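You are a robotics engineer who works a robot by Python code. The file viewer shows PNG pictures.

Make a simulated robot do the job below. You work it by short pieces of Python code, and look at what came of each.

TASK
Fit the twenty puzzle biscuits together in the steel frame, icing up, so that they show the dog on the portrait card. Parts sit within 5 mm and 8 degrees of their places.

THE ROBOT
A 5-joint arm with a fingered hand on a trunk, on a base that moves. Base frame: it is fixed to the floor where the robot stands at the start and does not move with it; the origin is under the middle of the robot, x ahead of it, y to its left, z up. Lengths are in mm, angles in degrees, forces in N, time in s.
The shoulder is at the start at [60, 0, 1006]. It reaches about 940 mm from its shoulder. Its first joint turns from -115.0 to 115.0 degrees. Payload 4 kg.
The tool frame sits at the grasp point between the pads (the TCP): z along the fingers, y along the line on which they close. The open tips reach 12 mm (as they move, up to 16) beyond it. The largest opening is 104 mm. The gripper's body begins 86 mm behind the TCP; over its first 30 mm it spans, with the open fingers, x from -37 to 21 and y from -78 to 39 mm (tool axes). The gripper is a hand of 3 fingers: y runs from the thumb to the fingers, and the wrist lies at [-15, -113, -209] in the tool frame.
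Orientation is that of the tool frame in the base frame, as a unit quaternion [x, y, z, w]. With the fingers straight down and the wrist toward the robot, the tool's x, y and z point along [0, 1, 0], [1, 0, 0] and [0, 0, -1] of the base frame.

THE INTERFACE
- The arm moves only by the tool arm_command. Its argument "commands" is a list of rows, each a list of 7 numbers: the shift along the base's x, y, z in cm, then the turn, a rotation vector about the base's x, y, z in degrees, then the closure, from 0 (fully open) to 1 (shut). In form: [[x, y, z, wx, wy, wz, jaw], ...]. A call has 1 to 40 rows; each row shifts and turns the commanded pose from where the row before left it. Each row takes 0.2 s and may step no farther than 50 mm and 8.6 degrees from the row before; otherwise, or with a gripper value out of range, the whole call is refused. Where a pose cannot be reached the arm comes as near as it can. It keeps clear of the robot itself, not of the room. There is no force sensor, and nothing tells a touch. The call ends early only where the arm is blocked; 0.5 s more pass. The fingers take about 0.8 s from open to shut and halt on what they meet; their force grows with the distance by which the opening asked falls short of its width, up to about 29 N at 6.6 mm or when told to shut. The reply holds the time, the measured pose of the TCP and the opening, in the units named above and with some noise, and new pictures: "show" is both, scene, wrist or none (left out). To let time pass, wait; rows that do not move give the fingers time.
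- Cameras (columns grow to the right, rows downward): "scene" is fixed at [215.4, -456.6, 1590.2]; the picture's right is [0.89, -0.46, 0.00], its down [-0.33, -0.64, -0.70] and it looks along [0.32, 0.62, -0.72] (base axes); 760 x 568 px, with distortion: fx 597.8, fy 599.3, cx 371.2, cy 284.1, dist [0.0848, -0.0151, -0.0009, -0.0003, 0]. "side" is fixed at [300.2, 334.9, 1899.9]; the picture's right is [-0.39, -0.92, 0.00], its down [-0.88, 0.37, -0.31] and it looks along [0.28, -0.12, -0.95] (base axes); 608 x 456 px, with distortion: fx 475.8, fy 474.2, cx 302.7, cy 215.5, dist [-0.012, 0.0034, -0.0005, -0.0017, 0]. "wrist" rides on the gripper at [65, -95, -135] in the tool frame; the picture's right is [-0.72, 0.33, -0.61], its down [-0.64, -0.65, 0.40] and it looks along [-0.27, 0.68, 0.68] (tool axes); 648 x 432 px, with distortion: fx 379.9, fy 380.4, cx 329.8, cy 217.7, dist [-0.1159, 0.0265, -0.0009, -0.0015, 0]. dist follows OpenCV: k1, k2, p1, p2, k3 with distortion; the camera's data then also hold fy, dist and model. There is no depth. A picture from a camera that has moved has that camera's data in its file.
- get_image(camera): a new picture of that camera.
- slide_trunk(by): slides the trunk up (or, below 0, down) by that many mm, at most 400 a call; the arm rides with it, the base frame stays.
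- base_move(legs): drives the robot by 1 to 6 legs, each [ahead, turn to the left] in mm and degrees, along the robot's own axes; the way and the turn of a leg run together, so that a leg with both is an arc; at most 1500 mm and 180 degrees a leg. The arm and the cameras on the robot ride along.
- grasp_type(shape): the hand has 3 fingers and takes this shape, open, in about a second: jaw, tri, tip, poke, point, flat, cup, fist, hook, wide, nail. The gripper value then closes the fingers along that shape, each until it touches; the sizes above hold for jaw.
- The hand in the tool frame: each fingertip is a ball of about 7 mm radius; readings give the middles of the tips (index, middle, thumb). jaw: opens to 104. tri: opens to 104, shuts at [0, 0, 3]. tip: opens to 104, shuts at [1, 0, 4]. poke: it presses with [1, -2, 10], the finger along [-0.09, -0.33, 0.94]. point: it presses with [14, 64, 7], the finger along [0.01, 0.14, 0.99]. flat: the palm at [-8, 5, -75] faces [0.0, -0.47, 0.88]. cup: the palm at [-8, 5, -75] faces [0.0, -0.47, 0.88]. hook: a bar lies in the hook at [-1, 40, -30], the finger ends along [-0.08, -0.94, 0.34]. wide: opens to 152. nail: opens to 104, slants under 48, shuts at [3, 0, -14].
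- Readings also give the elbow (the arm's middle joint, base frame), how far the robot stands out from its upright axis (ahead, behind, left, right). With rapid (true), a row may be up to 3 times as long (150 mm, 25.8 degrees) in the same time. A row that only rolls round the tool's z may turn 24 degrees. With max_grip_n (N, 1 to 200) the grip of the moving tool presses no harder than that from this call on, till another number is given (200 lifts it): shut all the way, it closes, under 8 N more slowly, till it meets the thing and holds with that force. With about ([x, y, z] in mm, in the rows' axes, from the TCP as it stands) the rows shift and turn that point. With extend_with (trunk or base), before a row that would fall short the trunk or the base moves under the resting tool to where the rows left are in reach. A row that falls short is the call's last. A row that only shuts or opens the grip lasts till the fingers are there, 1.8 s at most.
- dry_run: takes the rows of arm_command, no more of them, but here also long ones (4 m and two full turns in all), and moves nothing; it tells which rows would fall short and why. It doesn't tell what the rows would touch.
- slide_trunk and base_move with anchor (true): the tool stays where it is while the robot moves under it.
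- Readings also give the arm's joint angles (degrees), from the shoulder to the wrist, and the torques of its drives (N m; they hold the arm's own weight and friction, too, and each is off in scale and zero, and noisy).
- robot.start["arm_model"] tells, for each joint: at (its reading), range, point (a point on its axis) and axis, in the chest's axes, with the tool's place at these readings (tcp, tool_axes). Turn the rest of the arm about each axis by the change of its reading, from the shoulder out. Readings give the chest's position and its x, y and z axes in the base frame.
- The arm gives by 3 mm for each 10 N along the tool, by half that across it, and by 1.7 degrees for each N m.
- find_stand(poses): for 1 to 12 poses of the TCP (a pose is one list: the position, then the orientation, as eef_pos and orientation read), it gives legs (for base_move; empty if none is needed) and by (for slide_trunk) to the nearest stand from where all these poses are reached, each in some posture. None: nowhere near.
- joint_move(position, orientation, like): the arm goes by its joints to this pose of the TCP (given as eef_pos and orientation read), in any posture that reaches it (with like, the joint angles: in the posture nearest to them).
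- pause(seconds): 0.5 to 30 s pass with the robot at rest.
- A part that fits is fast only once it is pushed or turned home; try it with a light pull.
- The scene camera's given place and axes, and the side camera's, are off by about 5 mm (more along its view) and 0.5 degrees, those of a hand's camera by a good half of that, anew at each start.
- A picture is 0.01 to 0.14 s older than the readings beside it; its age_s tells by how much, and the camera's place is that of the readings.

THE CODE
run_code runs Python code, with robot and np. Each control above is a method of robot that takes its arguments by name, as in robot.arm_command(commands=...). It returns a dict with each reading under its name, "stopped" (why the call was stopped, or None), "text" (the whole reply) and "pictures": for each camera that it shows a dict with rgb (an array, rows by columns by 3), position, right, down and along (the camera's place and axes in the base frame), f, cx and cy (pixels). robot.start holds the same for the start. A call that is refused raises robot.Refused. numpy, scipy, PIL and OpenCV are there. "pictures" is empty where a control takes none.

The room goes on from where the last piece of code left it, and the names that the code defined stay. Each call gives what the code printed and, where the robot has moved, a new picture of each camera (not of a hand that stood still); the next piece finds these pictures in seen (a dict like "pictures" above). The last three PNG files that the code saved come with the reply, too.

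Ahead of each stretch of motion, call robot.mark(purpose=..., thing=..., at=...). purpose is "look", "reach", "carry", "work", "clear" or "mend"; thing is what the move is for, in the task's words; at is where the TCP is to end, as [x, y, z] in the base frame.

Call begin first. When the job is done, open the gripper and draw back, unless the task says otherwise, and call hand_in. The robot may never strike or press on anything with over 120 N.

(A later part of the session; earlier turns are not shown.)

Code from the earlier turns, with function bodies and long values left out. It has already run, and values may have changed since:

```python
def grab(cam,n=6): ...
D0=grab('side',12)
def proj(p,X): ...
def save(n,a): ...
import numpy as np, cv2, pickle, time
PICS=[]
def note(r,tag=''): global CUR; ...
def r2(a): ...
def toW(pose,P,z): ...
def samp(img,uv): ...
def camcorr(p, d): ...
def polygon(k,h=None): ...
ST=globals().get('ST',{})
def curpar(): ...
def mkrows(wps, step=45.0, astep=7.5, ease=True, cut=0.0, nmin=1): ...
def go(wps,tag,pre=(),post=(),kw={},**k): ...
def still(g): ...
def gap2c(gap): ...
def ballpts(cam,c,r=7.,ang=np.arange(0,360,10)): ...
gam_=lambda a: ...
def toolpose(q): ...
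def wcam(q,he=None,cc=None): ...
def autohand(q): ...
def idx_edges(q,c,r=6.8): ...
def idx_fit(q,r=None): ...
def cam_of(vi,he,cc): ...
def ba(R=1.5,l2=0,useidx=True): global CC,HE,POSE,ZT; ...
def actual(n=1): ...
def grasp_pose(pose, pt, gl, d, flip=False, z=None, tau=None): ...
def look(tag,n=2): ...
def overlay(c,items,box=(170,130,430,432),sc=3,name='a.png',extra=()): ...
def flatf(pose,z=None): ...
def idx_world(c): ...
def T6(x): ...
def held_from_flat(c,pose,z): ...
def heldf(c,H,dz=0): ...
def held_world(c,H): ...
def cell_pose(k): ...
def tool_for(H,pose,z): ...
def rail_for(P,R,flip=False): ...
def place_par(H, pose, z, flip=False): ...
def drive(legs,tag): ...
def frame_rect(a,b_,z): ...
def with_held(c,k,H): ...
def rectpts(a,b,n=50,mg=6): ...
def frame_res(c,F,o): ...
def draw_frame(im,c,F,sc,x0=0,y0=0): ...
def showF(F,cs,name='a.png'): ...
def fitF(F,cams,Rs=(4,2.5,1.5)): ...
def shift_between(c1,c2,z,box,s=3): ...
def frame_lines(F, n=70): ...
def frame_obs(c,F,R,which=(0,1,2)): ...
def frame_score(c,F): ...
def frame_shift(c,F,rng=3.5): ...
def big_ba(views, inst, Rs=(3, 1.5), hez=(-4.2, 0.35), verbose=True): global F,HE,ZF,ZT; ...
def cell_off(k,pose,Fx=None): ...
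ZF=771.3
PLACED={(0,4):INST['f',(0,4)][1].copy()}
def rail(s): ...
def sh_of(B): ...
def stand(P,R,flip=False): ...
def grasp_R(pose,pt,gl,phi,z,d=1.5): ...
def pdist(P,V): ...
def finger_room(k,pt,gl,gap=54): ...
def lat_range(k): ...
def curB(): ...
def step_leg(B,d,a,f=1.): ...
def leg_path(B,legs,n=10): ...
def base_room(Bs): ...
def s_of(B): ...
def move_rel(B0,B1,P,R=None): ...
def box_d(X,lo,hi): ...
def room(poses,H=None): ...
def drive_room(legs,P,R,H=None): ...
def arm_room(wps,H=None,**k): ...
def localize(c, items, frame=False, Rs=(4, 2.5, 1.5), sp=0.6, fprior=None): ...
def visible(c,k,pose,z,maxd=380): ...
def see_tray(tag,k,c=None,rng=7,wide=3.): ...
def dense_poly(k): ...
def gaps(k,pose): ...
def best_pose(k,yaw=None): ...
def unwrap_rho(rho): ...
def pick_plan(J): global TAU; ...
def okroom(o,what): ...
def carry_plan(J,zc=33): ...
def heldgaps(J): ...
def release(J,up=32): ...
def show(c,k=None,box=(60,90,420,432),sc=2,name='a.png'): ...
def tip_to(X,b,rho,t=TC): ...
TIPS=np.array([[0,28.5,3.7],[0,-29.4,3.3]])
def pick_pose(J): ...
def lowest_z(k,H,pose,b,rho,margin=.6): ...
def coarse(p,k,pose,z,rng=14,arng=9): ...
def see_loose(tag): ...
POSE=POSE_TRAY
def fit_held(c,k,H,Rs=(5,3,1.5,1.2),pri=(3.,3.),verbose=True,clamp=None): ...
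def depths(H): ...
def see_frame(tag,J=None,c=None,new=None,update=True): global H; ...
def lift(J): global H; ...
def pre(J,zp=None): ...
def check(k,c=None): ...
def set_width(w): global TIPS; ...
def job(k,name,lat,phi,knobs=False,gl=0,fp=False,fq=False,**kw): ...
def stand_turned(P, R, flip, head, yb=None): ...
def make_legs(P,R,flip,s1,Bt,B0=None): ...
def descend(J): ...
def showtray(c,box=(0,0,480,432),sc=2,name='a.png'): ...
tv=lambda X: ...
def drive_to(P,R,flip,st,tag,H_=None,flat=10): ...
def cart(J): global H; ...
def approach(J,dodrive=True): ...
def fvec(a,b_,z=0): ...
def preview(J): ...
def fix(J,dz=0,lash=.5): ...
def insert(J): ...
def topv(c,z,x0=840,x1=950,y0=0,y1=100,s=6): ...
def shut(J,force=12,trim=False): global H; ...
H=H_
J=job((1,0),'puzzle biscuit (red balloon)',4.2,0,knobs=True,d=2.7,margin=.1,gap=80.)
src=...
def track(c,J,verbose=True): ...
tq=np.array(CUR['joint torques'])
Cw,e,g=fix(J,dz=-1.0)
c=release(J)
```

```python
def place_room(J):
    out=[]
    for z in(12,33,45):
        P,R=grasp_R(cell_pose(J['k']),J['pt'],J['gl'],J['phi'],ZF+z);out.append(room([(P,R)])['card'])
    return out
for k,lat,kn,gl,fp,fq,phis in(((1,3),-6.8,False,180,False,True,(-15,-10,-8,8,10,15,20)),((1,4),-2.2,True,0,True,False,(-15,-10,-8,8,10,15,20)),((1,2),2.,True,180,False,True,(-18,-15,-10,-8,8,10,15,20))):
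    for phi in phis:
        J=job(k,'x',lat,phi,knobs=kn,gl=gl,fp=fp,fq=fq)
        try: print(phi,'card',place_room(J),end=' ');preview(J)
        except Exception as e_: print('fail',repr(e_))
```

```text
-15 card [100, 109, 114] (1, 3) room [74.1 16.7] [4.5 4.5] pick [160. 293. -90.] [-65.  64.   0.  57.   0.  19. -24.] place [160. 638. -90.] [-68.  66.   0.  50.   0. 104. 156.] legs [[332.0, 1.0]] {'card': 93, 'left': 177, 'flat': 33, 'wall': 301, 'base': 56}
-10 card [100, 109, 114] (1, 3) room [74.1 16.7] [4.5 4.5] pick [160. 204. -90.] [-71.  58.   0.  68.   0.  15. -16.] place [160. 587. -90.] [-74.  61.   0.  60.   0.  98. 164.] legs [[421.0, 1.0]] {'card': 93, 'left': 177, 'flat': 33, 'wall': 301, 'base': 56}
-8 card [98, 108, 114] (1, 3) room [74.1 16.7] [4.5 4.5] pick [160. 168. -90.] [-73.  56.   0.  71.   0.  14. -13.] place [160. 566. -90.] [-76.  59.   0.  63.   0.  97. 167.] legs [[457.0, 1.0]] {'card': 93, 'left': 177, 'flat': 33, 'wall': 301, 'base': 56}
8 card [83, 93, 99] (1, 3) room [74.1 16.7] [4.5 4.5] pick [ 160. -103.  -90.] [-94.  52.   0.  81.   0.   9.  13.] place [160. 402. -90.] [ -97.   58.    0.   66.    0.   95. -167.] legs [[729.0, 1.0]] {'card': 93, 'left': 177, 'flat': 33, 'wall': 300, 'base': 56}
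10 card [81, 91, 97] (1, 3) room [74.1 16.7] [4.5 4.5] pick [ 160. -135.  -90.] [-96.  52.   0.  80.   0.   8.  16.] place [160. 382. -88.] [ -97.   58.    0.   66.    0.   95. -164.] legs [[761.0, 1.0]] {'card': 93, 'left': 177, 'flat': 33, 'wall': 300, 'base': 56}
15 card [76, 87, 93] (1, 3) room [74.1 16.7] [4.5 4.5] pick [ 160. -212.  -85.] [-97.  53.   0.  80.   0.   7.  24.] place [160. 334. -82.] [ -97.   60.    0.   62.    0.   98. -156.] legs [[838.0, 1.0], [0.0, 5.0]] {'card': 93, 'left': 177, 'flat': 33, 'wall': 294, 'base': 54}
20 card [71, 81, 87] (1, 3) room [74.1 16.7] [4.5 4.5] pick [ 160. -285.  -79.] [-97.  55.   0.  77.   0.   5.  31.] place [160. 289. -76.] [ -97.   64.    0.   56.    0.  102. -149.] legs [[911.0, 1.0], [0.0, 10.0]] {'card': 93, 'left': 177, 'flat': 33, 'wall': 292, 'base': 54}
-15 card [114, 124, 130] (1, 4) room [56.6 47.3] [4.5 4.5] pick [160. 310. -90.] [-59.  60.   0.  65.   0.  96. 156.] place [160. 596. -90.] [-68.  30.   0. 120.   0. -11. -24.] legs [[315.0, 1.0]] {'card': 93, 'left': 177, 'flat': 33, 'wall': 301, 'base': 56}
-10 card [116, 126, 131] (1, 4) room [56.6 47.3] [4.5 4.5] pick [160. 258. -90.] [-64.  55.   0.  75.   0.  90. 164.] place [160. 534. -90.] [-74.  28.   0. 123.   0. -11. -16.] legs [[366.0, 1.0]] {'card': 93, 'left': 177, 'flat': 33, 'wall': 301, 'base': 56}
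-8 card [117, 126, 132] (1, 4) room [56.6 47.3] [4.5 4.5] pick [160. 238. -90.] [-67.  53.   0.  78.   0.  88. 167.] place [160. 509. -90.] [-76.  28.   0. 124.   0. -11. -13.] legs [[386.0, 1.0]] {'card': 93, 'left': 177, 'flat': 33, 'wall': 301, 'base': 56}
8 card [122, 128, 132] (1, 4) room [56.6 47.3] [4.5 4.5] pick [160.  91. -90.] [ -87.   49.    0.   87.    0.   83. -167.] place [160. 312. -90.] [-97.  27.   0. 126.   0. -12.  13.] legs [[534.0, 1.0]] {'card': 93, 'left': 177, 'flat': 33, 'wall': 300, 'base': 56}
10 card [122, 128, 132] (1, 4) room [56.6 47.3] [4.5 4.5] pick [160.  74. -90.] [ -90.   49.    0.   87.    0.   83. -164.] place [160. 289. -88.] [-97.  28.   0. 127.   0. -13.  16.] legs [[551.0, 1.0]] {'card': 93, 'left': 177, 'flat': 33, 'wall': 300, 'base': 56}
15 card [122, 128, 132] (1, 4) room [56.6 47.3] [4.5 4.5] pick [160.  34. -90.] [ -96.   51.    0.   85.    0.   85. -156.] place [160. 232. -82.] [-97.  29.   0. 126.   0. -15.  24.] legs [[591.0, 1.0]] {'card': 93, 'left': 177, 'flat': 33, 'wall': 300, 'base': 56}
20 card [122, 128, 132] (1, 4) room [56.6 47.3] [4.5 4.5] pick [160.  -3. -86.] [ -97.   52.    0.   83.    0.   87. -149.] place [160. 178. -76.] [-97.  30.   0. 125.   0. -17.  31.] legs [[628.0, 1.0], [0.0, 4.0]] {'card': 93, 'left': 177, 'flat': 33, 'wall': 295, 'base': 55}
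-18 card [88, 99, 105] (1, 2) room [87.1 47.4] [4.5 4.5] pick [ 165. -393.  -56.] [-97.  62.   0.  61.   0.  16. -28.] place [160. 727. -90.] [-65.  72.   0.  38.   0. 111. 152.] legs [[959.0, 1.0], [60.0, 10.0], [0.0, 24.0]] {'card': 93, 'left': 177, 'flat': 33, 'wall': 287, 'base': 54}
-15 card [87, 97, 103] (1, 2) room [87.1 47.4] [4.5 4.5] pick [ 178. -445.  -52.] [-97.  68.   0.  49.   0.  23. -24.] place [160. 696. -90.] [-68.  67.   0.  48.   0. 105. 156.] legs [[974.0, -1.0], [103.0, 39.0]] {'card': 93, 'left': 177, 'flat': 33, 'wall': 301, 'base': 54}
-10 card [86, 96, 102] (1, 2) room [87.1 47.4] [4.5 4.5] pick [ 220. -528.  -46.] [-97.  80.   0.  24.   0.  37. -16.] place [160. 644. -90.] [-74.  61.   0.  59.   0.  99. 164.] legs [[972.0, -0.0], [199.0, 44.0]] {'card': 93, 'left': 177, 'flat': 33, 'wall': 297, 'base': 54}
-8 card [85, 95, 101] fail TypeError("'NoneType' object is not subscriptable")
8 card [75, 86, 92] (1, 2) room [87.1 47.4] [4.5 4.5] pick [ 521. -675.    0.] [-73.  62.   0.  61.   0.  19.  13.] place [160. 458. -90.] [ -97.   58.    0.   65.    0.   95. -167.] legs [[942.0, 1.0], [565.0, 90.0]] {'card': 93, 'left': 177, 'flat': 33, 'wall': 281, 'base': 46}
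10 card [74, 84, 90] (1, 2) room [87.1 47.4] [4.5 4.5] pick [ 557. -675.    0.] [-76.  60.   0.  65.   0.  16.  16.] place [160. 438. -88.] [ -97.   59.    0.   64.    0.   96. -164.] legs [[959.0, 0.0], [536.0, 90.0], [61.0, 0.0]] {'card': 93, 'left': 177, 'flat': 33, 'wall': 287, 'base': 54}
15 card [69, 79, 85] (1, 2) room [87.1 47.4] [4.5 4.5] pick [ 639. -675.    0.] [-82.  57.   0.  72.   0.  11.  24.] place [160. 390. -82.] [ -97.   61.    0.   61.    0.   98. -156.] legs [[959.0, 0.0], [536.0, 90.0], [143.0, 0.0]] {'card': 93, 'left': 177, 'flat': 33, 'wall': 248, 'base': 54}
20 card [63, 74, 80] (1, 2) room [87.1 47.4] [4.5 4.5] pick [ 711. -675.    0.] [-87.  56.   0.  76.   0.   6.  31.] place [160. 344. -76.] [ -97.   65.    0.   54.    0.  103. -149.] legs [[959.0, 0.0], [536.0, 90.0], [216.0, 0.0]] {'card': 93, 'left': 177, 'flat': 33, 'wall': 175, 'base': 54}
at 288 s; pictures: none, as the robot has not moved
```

```python
J=job((1,3),'puzzle biscuit (right ear)',-7.,-9.5,gl=180,fq=True,d=2.6,margin=.0)
c=approach(J); showtray(c,name='a.png')
c=descend(J); left=pick_pose(J)[0]-ST['P']
c=shut(J,trim=abs(left[2])>.7); overlay(c,[(J['k'],heldf(c,H))],box=(160,180,440,432),sc=3,name='b.png')
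print([ (H[0].T@(np.array(t)-H[1])).round(1) for t in TIPS])
wps,kw,legs,Pt=carry_plan(J); rows,_,_,X=mkrows(wps,**kw); print(len(rows)); print(X.round(0)[::3]); print(robot.dry_run(commands=rows[:40])['text'])
```

```text
room ('drive', 15) {'card': 93, 'left': 177, 'flat': 33, 'wall': 301, 'base': 56}
(1, 3) stand [[429.9, 0.6]] t 291.2 chest [157.2, 194.0, 1005.8] -89.82 P [667.7 109.6 816.4]
  phi -9.4 th -18.4 q [-71.  58.   0.  68.   0.  15. -15.]
  room ('arm', 3) {'card': 316, 'left': 595, 'flat': 6, 'wall': 112}
(1, 3) hover: n=8 t=293.4 P=[855.2, -93.0, 788.6] err=[-0.6 -0.  -0.5] [ 0.03  0.18 -0.26] gap=53.9 tips=[0.0, 33.9, 3.8],[0.1, -35.8, 3.0] cz=1005.8
  (1, 3) hover: cc=[-0.   0.   0.1] sd=[0.59 0.59 0.32] med=0.09 n=72/1 moved=[ 0.53 -0.32  0.15] TCP=[855.6 -93.2 788.9]
(1, 3) down: n=4 t=294.7 P=[856.8, -92.4, 767.7] err=[ 0.5  0.9 -0.4] [ 0.09  0.1  -0.32] gap=53.9 tips=[0.0, 33.9, 3.8],[0.1, -35.8, 3.0] cz=1005.8
  (1, 3) down: cc=[-0.   0.1  0. ] sd=[0.56 0.56 0.39] med=0.09 n=47/1 moved=[-0.74  0.55  0.05] TCP=[856.4 -93.1 767.9]
  left [-0.91  0.35  0.26] dtq [-0.09 -0.95 -0.06  1.11 -0.03 -0.09  0.  ]
(1, 3) shut: n=2 t=296.2 P=[856.3, -92.0, 767.2] err=[-0.1  1.1 -0.7] [ 0.16  0.02 -0.23] gap=42.3 tips=[0.0, 26.7, 4.7],[-0.2, -29.3, 2.7] cz=1005.8
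  (1, 3) shut: cc=[-0.1 -0.  -0.1] sd=[0.58 0.58 0.48] med=0.12 n=36/1 moved=[ 0.64 -0.83 -0.83] TCP=[856.  -92.8 767.4]
  held shift [ 0.01 -0.07 -0.01 -0.2  -0.08  0.06 -0.02] med 0.1 71 depths [3.4, 3.61]
  pinch middle in tool [-1.1  0.5  0.2]
[array([-26.3,  -7.7,  -3.4]), array([30.7, -7.4, -3.6])]
  carry f 1 legs [[-383.2, -0.5]] to [157.6 577.5 -90.3] {'card': 384, 'left': 735, 'flat': 5, 'wall': 112} {'card': 108, 'left': 356, 'flat': 20, 'wall': 203, 'base': 56}
25
[[856. -93. 790.  39. -15.   1.]
 [840. -85. 825.  29.   7.   1.]
 [813. -73. 837.  20.  29.   1.]
 [786. -60. 850.  10.  52.   1.]
 [758. -47. 862.  -0.  75.   1.]
 [728. -33. 851. -10.  98.   1.]
 [697. -19. 840. -21. 122.   1.]
 [665.  -4. 828. -31. 146.   1.]
 [660.  -1. 804. -39. 165.   1.]]
every row is in reach
fingertips at the last pose, as now bent (base frame): [[633.0, 1.0, 802.0], [665.0, -1.0, 860.0], [689.0, -2.0, 802.0]]
at 296 s; pictures: scene, wrist, side, a.png, b.png
```

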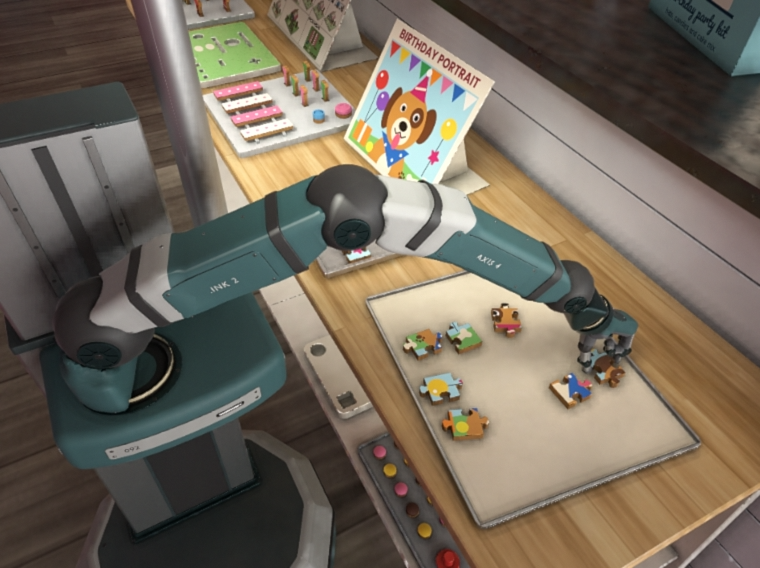

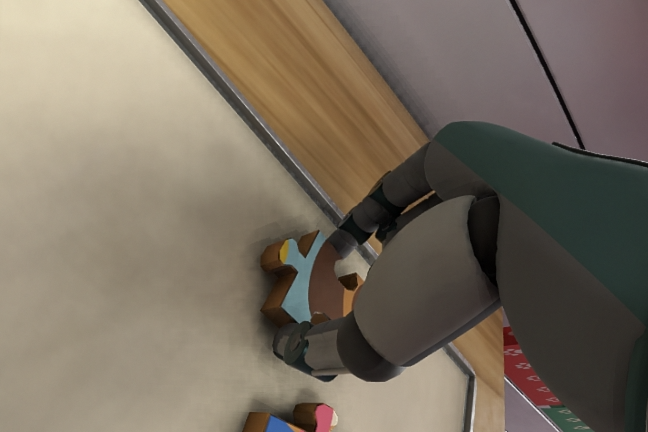

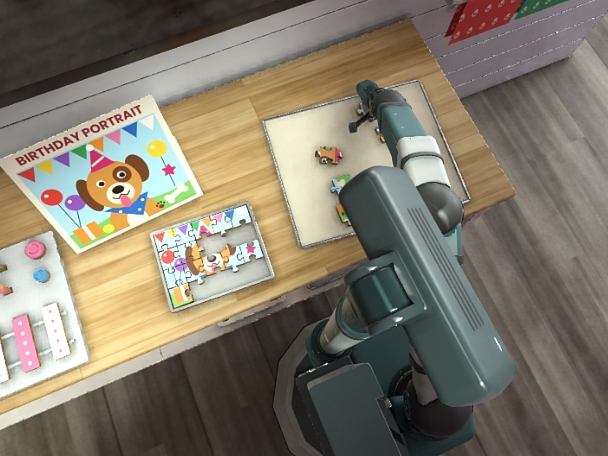

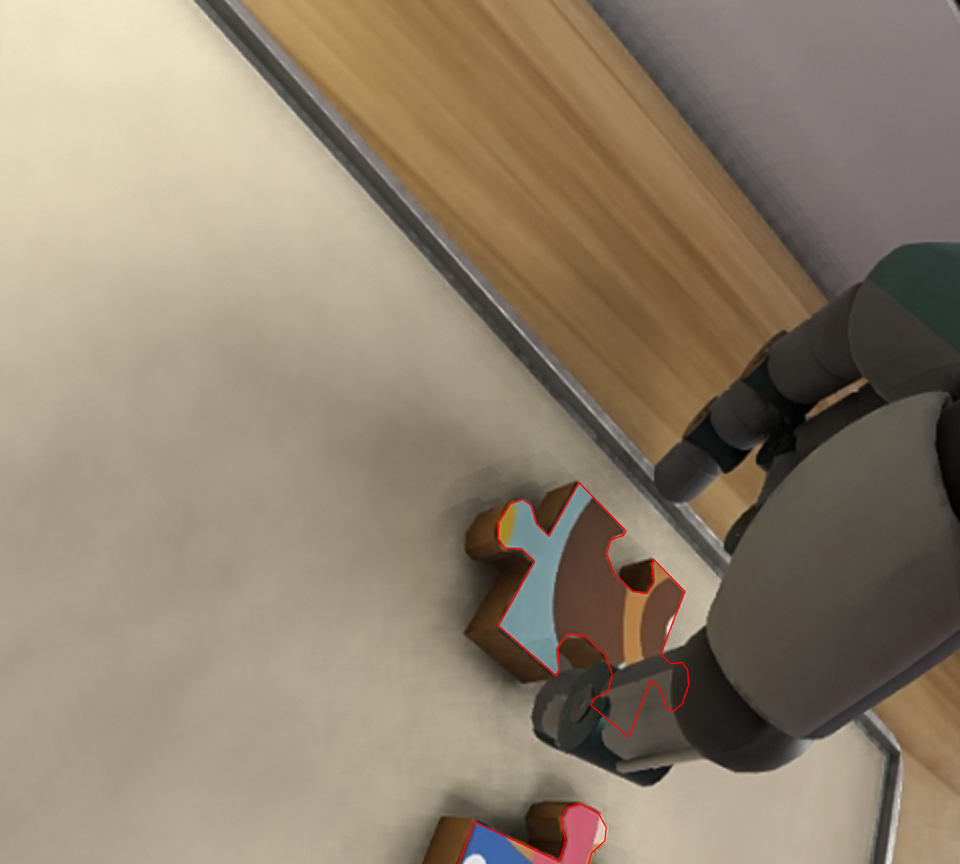

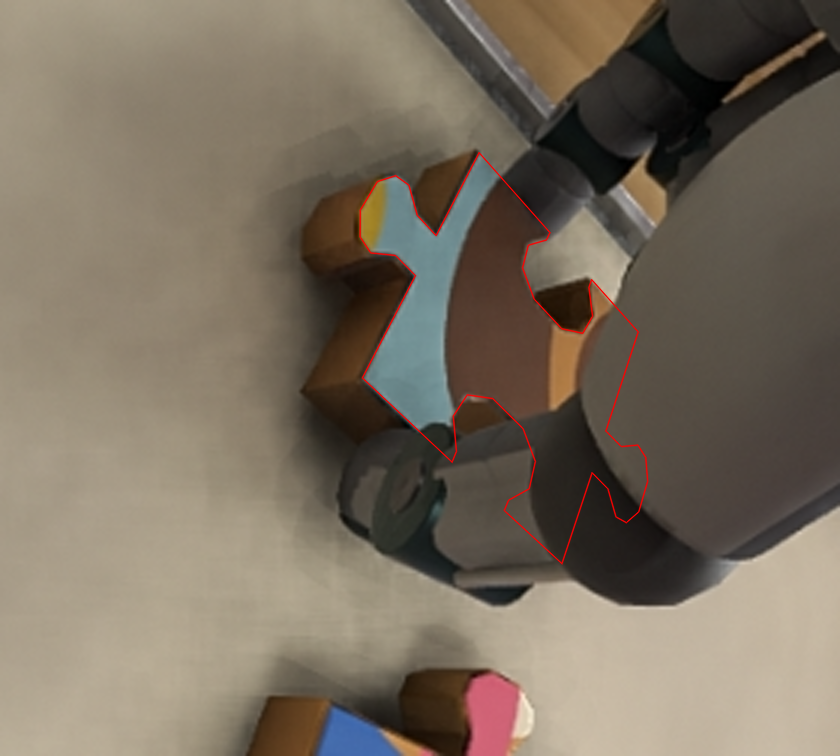

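```python
J['lead']=(0,.5)
c=lift(J); c=cart(J); c=pre(J,zp=17); heldgaps(J); show(c,J['k'],box=(100,100,460,432),sc=3)
```

```text
carry f 1 legs [[-383.2, -0.5]] to [157.6 577.5 -90.3] {'card': 384, 'left': 735, 'flat': 5, 'wall': 112} {'card': 108, 'left': 356, 'flat': 20, 'wall': 203, 'base': 56}
(1, 3) lift: n=25 t=301.6 P=[660.2, 0.6, 804.6] err=[0.3 2.  0.2] [ 0.01 -0.06 -0.09] gap=41.8 tips=[0.0, 26.7, 4.7],[-0.2, -29.3, 2.7] cz=1005.8
  held shift [ 0.21 -0.01 -0.04 -0.5  -0.12 -0.04 -0.03] med 0.09 71 depths [3.37, 3.7]
  room ('drive', 10) {'card': 106, 'left': 351, 'flat': 20, 'wall': 202, 'base': 56}
(1, 3) over [[-387.6, -0.5]] t 304.1 chest [158.3, 577.8, 1005.4] -90.26 P [660.6 378.3 804.4]
  held shift [ 0.21 -0.02 -0.03 -0.39 -0.17 -0.03 -0.02] med 0.1 71 depths [3.34, 3.73]
  aim [-0.24  0.27  0.02] zp 17 yaw/tilt left [ 0.01  0.05 -0.26] q [-75.  60.   0.  60.   0.  99. 165.]
  room ('arm', -3) {'card': 101, 'left': 356, 'flat': 4, 'wall': 204}
(1, 3) pre: n=3 t=304.9 P=[658.1, 379.5, 788.2] err=[-0.1  1.5 -0.2] [0.03 0.07 0.02] gap=41.8 tips=[0.0, 26.7, 4.7],[-0.2, -29.3, 2.7] cz=1005.4
  held shift [ 0.25 -0.06 -0.01 -0.5  -0.24 -0.06 -0.01] med 0.12 71 depths [3.35, 3.8]
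  (1, 3) pre: cc=[-1.2  1.1 -0.1] sd=[0.06 0.05 0.08] med=0.10 nf=249 np=8  held off=[-1.08  2.4  -0.03] z=17.1 tilt=[ 0.  -0.4]
  gaps {(2, 3): -0.2, (0, 3): 0.5}
at 305 s; pictures: scene, wrist, side, a.png
```

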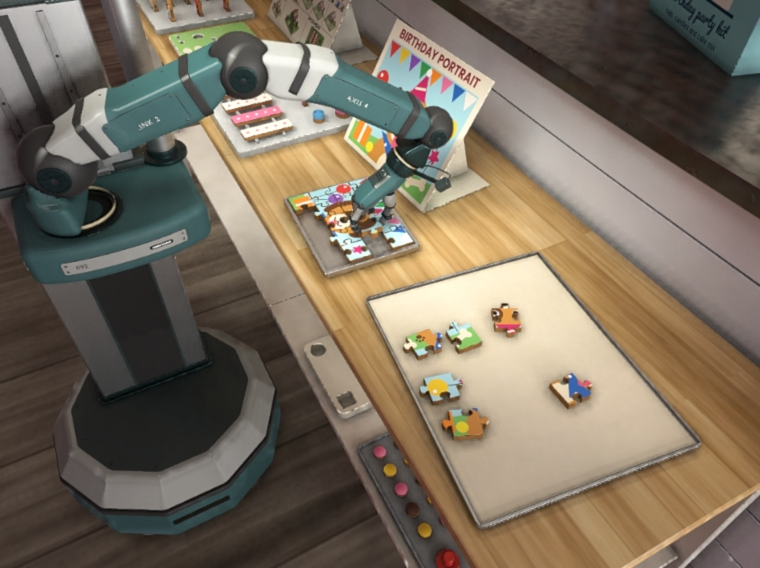

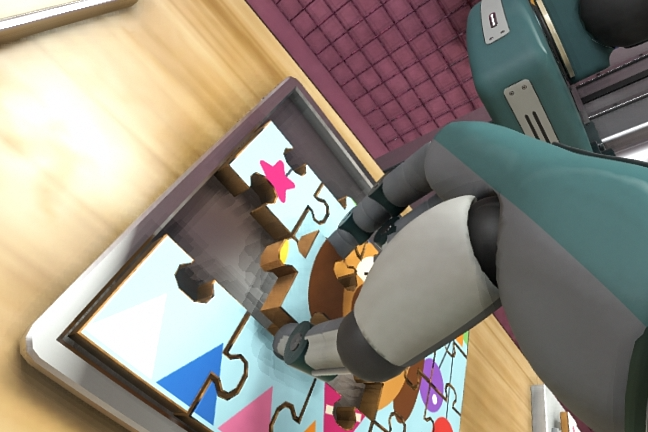

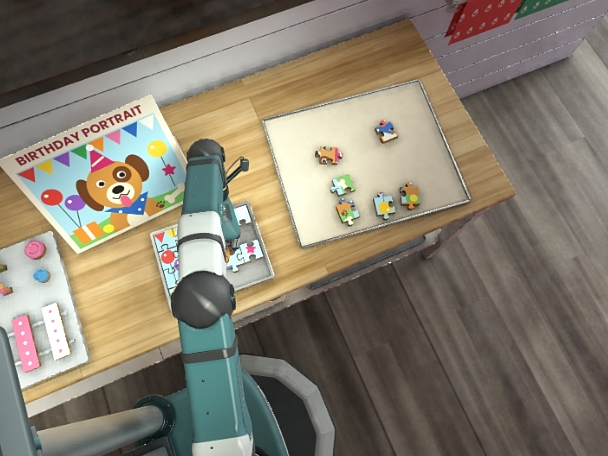

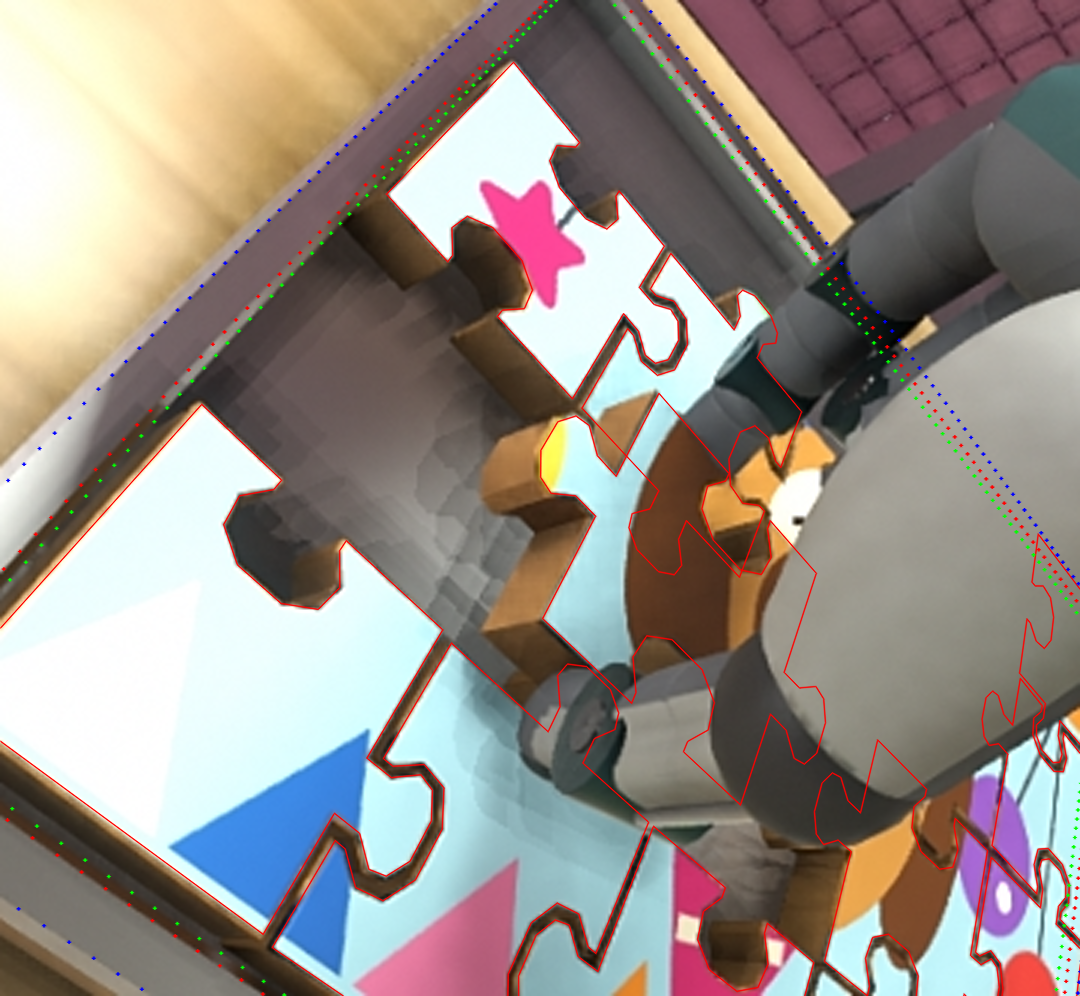

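```python
J['margin']=.3
Cw,e,g=insert(J); show(J['c'],J['k'],box=(200,160,420,432),sc=4)
```

```text
insert by [ 0.7  -1.54 -2.86] to top 14.3
(1, 3) in: n=1 t=305.6 P=[657.5, 379.8, 786.1] err=[-0.6  1.2  0.4] [ 0.03  0.07 -0.03] gap=41.8 tips=[0.0, 26.7, 4.7],[-0.2, -29.3, 2.7] cz=1005.4
  held shift [ 0.24 -0.04  0.03 -0.35 -0.18 -0.06 -0.01] med 0.11 71 depths [3.4, 3.79]
  (1, 3) in: cc=[-0.4  0.2 -0.1] sd=[0.06 0.05 0.09] med=0.09 nf=253 np=8  held off=[-0.2  0.9 -0.1] z=14.4 tilt=[ 0.1 -0.1]
  dtq [-0.27  0.15  0.   -0.48  0.02  0.11  0.06]
  gaps {(2, 3): 1.3, (0, 3): 1.3}
at 306 s; pictures: scene, wrist, side, a.png
```

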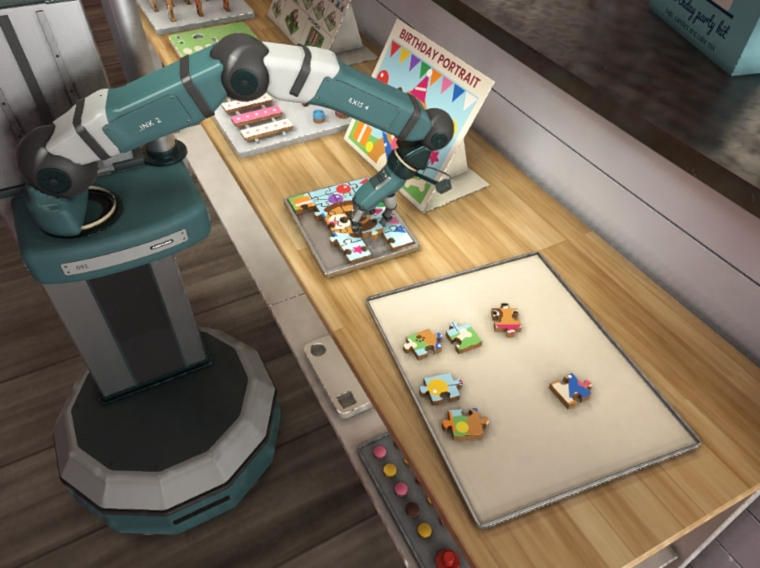

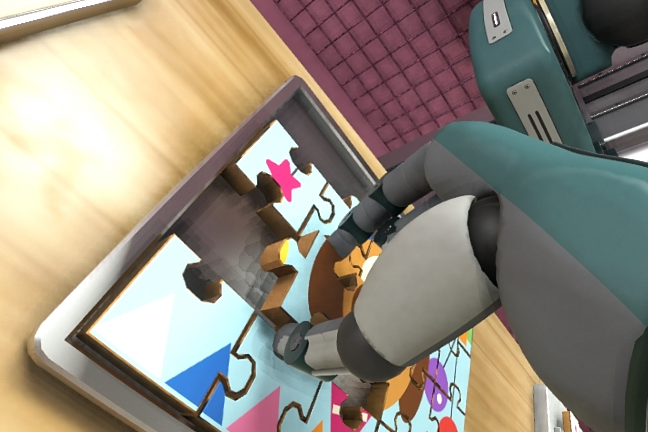

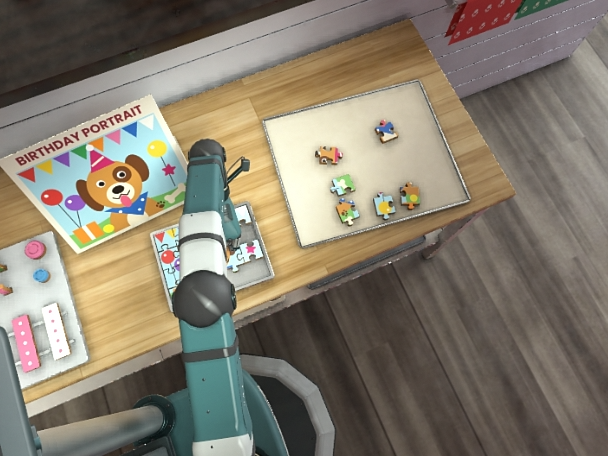

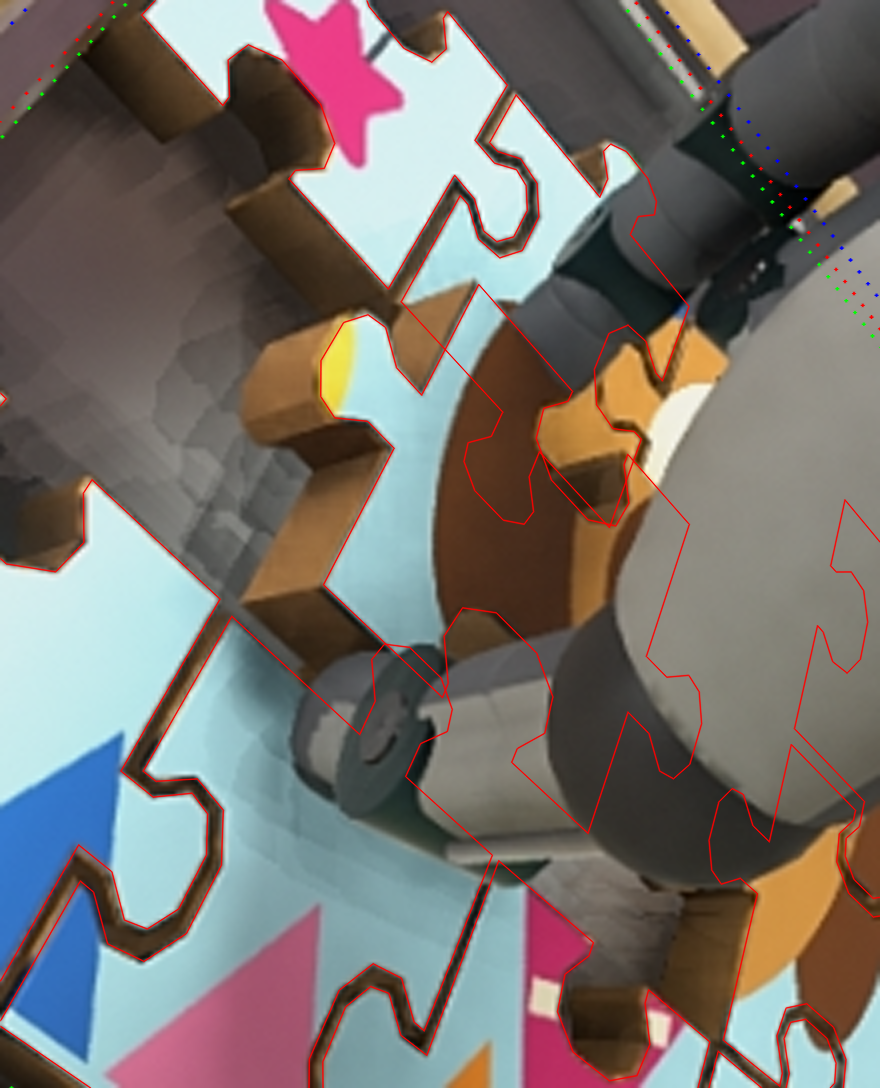

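```python
src='''
def release(J,up=32,dz=0):
    k=J['k'];_,b,rho=curpar();g=gap2c(J.get('rgap',56));Cw,e=held_world(J['c'],H);P=ST['P']+[0,0,up]
    if dz: go([(ST['P']+[0,0,dz],b,rho,1)],f'{k} touch',ease=False)
    robot.mark(purpose='clear',thing=J['name'],at=P.round(1).tolist());ST['g']=g
    go([(P,b,rho,g)],f'{k} up',pre=[still(g)],step=22);PLACED[k]=np.r_[Cw[:2],e[0]];return check(k)
'''
open('lib29.py','w').write(src);exec(src)
J['rgap']=81.
c=release(J,dz=-1.); show(c,None,box=(40,60,460,432),sc=3)
print({k:cell_off(k,PLACED[k]).round(1).tolist() for k in sorted(PLACED)})
```

```text
(1, 3) touch: n=1 t=305.8 P=[657.7, 379.8, 786.1] err=[-0.5  1.2  1.3] [ 0.04  0.07 -0.03] gap=41.8 tips=[0.0, 26.7, 4.7],[-0.2, -29.3, 2.7] cz=1005.4
(1, 3) up: n=4 t=307.8 P=[659.3, 379.5, 817.9] err=[1.1 0.9 0.1] [ 0.04  0.07 -0.03] gap=80.9 tips=[-0.1, 47.8, 3.6],[-0.4, -48.8, 3.3] cz=1005.4
  (1, 3) seated: cc=[-0.8  0.2 -0.5] sd=[0.07 0.06 0.1 ] med=0.09 nf=237 np=9 
  SEATED (1, 3) off [-0.07  0.32 -0.99] dz -0.2 tilt [-0.1  0.1] med 0.1 gaps {(2, 3): 1.5, (0, 3): 1.0}
{(0, 0): [0.7, -0.1, -0.2], (0, 1): [-0.1, 0.4, 0.0], (0, 2): [-0.3, 0.3, 0.1], (0, 3): [-0.5, 0.6, -0.7], (0, 4): [-1.7, 0.6, -0.5], (1, 0): [-0.3, 0.1, 0.4], (1, 1): [-0.2, 0.4, 1.1], (1, 3): [-0.1, 0.3, -1.0], (2, 0): [-0.5, -0.2, -0.6], (2, 1): [-0.9, -0.5, 1.0], (2, 2): [0.0, -0.1, 0.4], (2, 3): [-0.7, 0.3, 0.2], (2, 4): [-0.5, 0.0, -0.4], (3, 0): [-0.5, -1.3, 1.5]}
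at 308 s; pictures: scene, wrist, side, a.png
```

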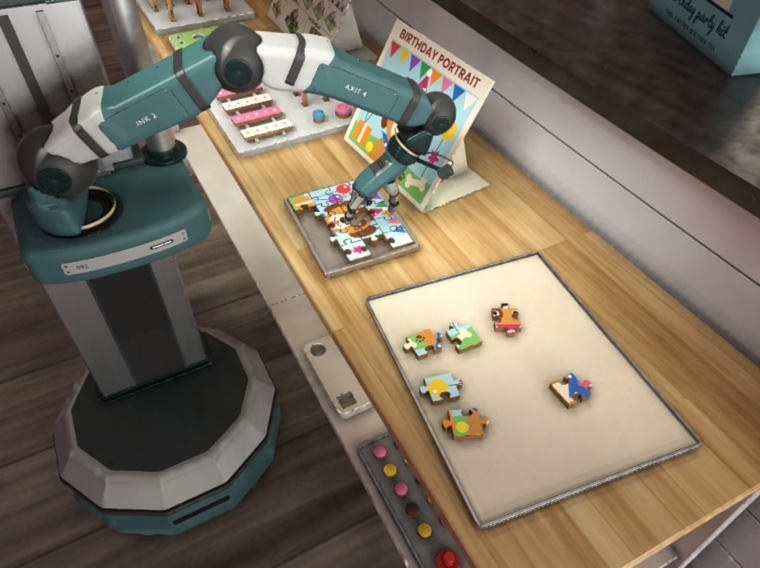

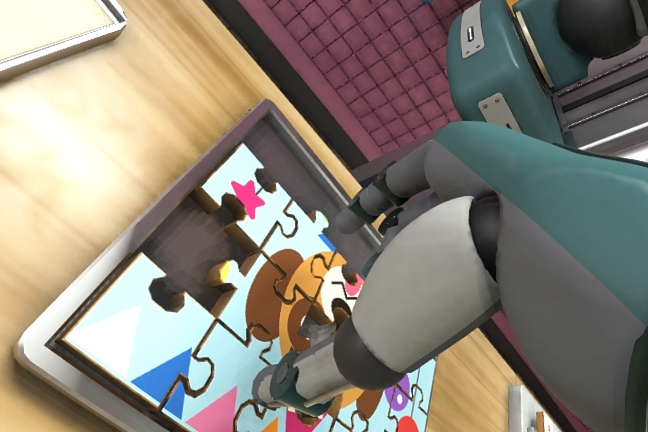

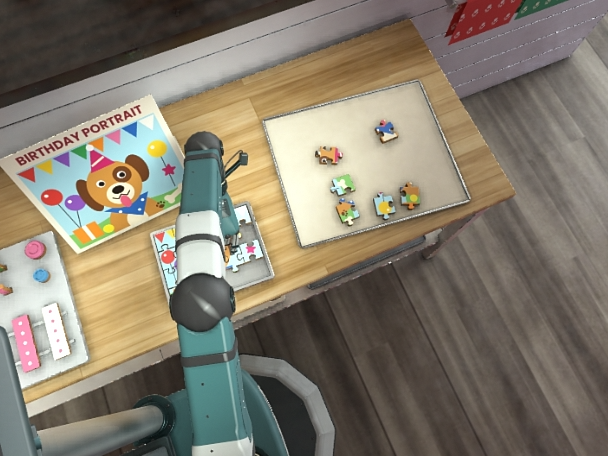

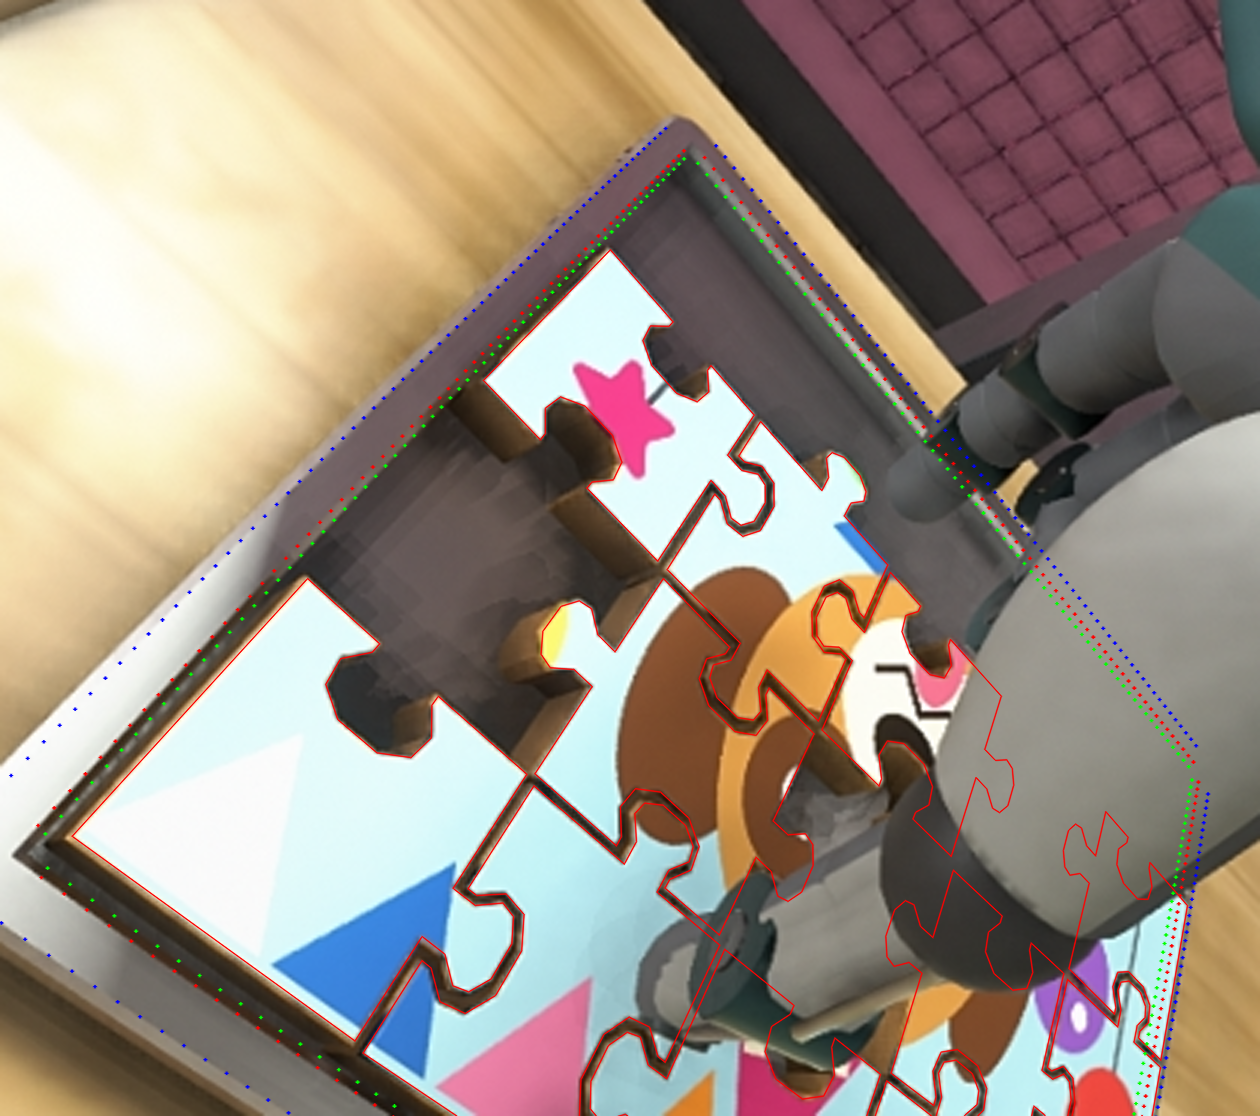

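```python
q=[q for q in PICS if q['tag']=='(3, 0) lift'][-1];c0=wcam(q)
def topv(c,z,x0,x1,y0,y1,s=5,items=()):
    gx=np.arange(x1,x0,-1/s);gy=np.arange(y1,y0,-1/s);X=np.stack(list(np.meshgrid(gx,gy,indexing='ij'))+[np.full((len(gx),len(gy)),z)],-1)
    im=np.uint8(np.clip(samp(np.asarray(c['rgb'],np.float32),proj(c,X)),0,255)).copy()
    for x in range(x0,x1,10): cv2.line(im,(0,int((x1-x)*s)),(12,int((x1-x)*s)),(255,0,0),1);cv2.putText(im,str(x),(14,int((x1-x)*s)+4),0,.4,(255,0,0),1)
    for y in range(y0,y1,20): cv2.line(im,(int((y1-y)*s),0),(int((y1-y)*s),12),(255,0,0),1);cv2.putText(im,str(y),(int((y1-y)*s)-8,24),0,.4,(255,0,0),1)
    for k in items:
        V=toW(POSE[k],polygon(k),0);cv2.polylines(im,[np.int32(np.c_[(y1-V[:,1])*s,(x1-V[:,0])*s])],True,(255,0,0),1)
    return im
sd_=camcorr(grab('side'),D0['cc'])
save('a.png',np.vstack([topv(c0,754.4,510,640,-140,40,items=[(1,4),(3,1)]),topv(sd_,754.4,510,640,-140,40,items=[(1,4),(3,1)])]))
```

```text
at 308 s; pictures: a.png
```

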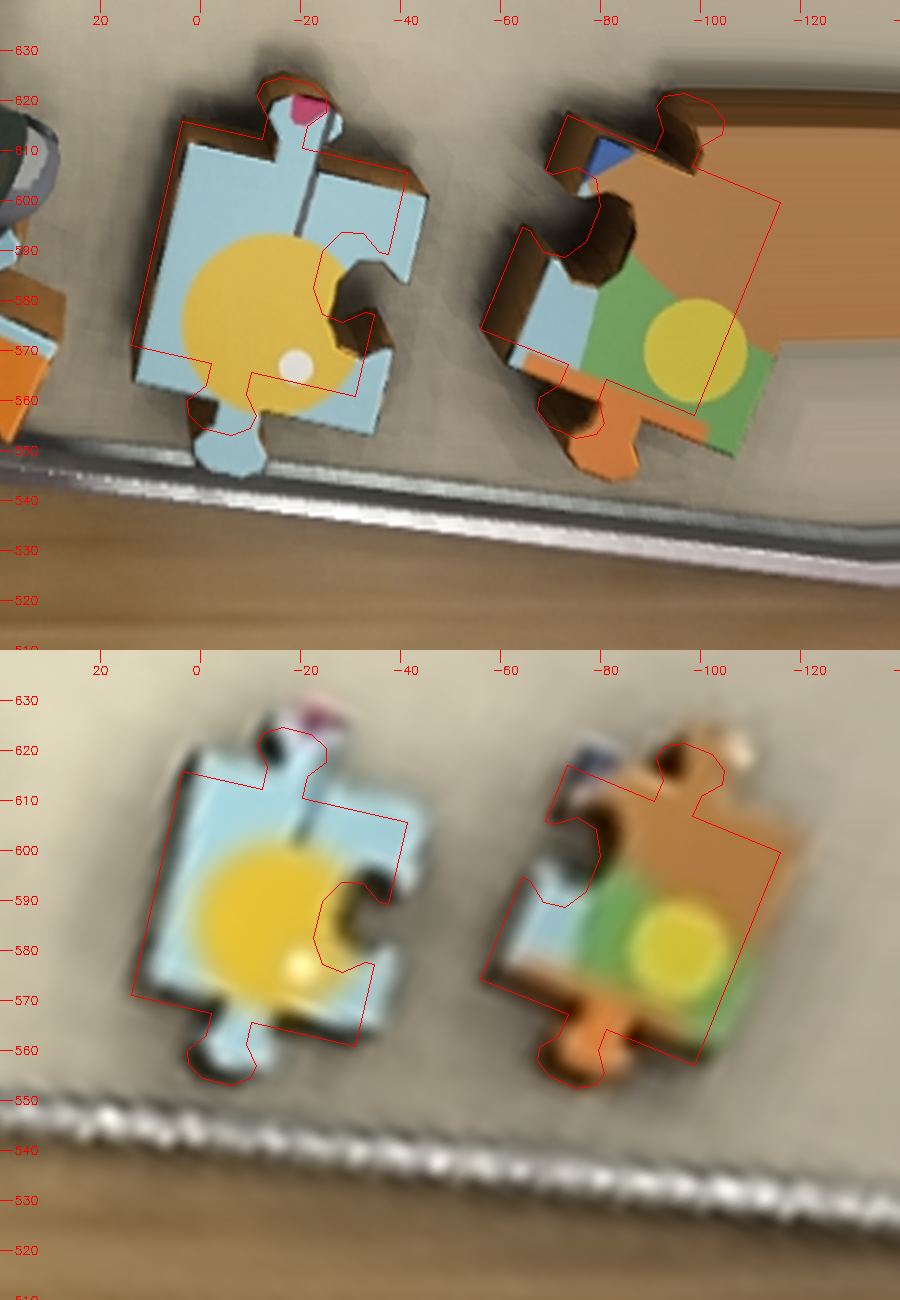

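```python
J=job((1,4),'puzzle biscuit (yellow balloon)',0,-9,gl=-14.2,fp=True,d=2.7,margin=.2,w=61.2,gap=69.,wmax=63,rgap=90.);set_width(61.2)
J['pt']=(-7.4,-7.5); preview(J)
c=approach(J); showtray(c,name='a.png')
iw,it=idx_world(c); print('index',iw.round(1),it.round(1),CUR['fingertips'])
P=pick_pose(J)[0]; 
for nm,X in(('index',iw),('thumb',c['tP']+c['tR']@np.array(CUR['fingertips'][2]))):
    W=(X+P-ST['P']);L=(W[:2]-POSE[J['k']][:2])@r2(POSE[J['k']][2]);print(nm,W.round(1),L.round(1),'own clearance',(pdist(L,polygon(J['k']))-7).round(1))
save('b.png',topv(c,754.4,520,640,-60,50,items=[(1,4)],s=6))
```

```text
(1, 4) room [46.2 42.5] [1.3 4.8] pick [160. 407. -90.] [-51.  74.   0.  37.   0. 108. 166.] place [160. 655. -90.] [-61.  33.   0. 115.   0.  -6. -14.] legs [[169.0, 0.0]] {'card': 113, 'left': 381, 'flat': 34, 'wall': 202, 'base': 56}
  room ('drive', 15) {'card': 113, 'left': 381, 'flat': 34, 'wall': 202, 'base': 56}
(1, 4) stand [[169.3, 0.4]] t 309.5 chest [158.5, 408.0, 1004.7] -89.82 P [660.3 210.4 818.1]
  phi -9.0 th -38.6 q [-51.  74.   0.  36.   0. 109. 166.]
  room ('arm', 3) {'card': 239, 'left': 567, 'flat': 6, 'wall': 208}
(1, 4) hover: n=7 t=311.8 P=[596.3, -9.1, 788.3] err=[-0.7 -0.4 -0.7] [ 0.02 -0.17  0.14] gap=68.2 tips=[-0.4, 41.4, 4.3],[0.3, -41.5, 2.8] cz=1004.7
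  (1, 4) hover: cc=[-0.6 -0.1  1.3] sd=[0.31 0.3  0.18] med=0.20 n=91/2 moved=[0.33 0.41 0.05] TCP=[596.4  -8.8 789.2]
index [559.6  10.6 785.6] [-0.  41.6  4.2] [[-0.4, 41.4, 4.3], [-9.5, -4.2, -47.1], [0.3, -41.5, 2.8]]
index [560.5  11.2 764.4] [ 32.8 -17.8] own clearance [1.4]
thumb [634.3 -26.9 764.6] [-47.7   3. ] own clearance [4.9]
at 312 s; pictures: scene, wrist, side, a.png, b.png
```

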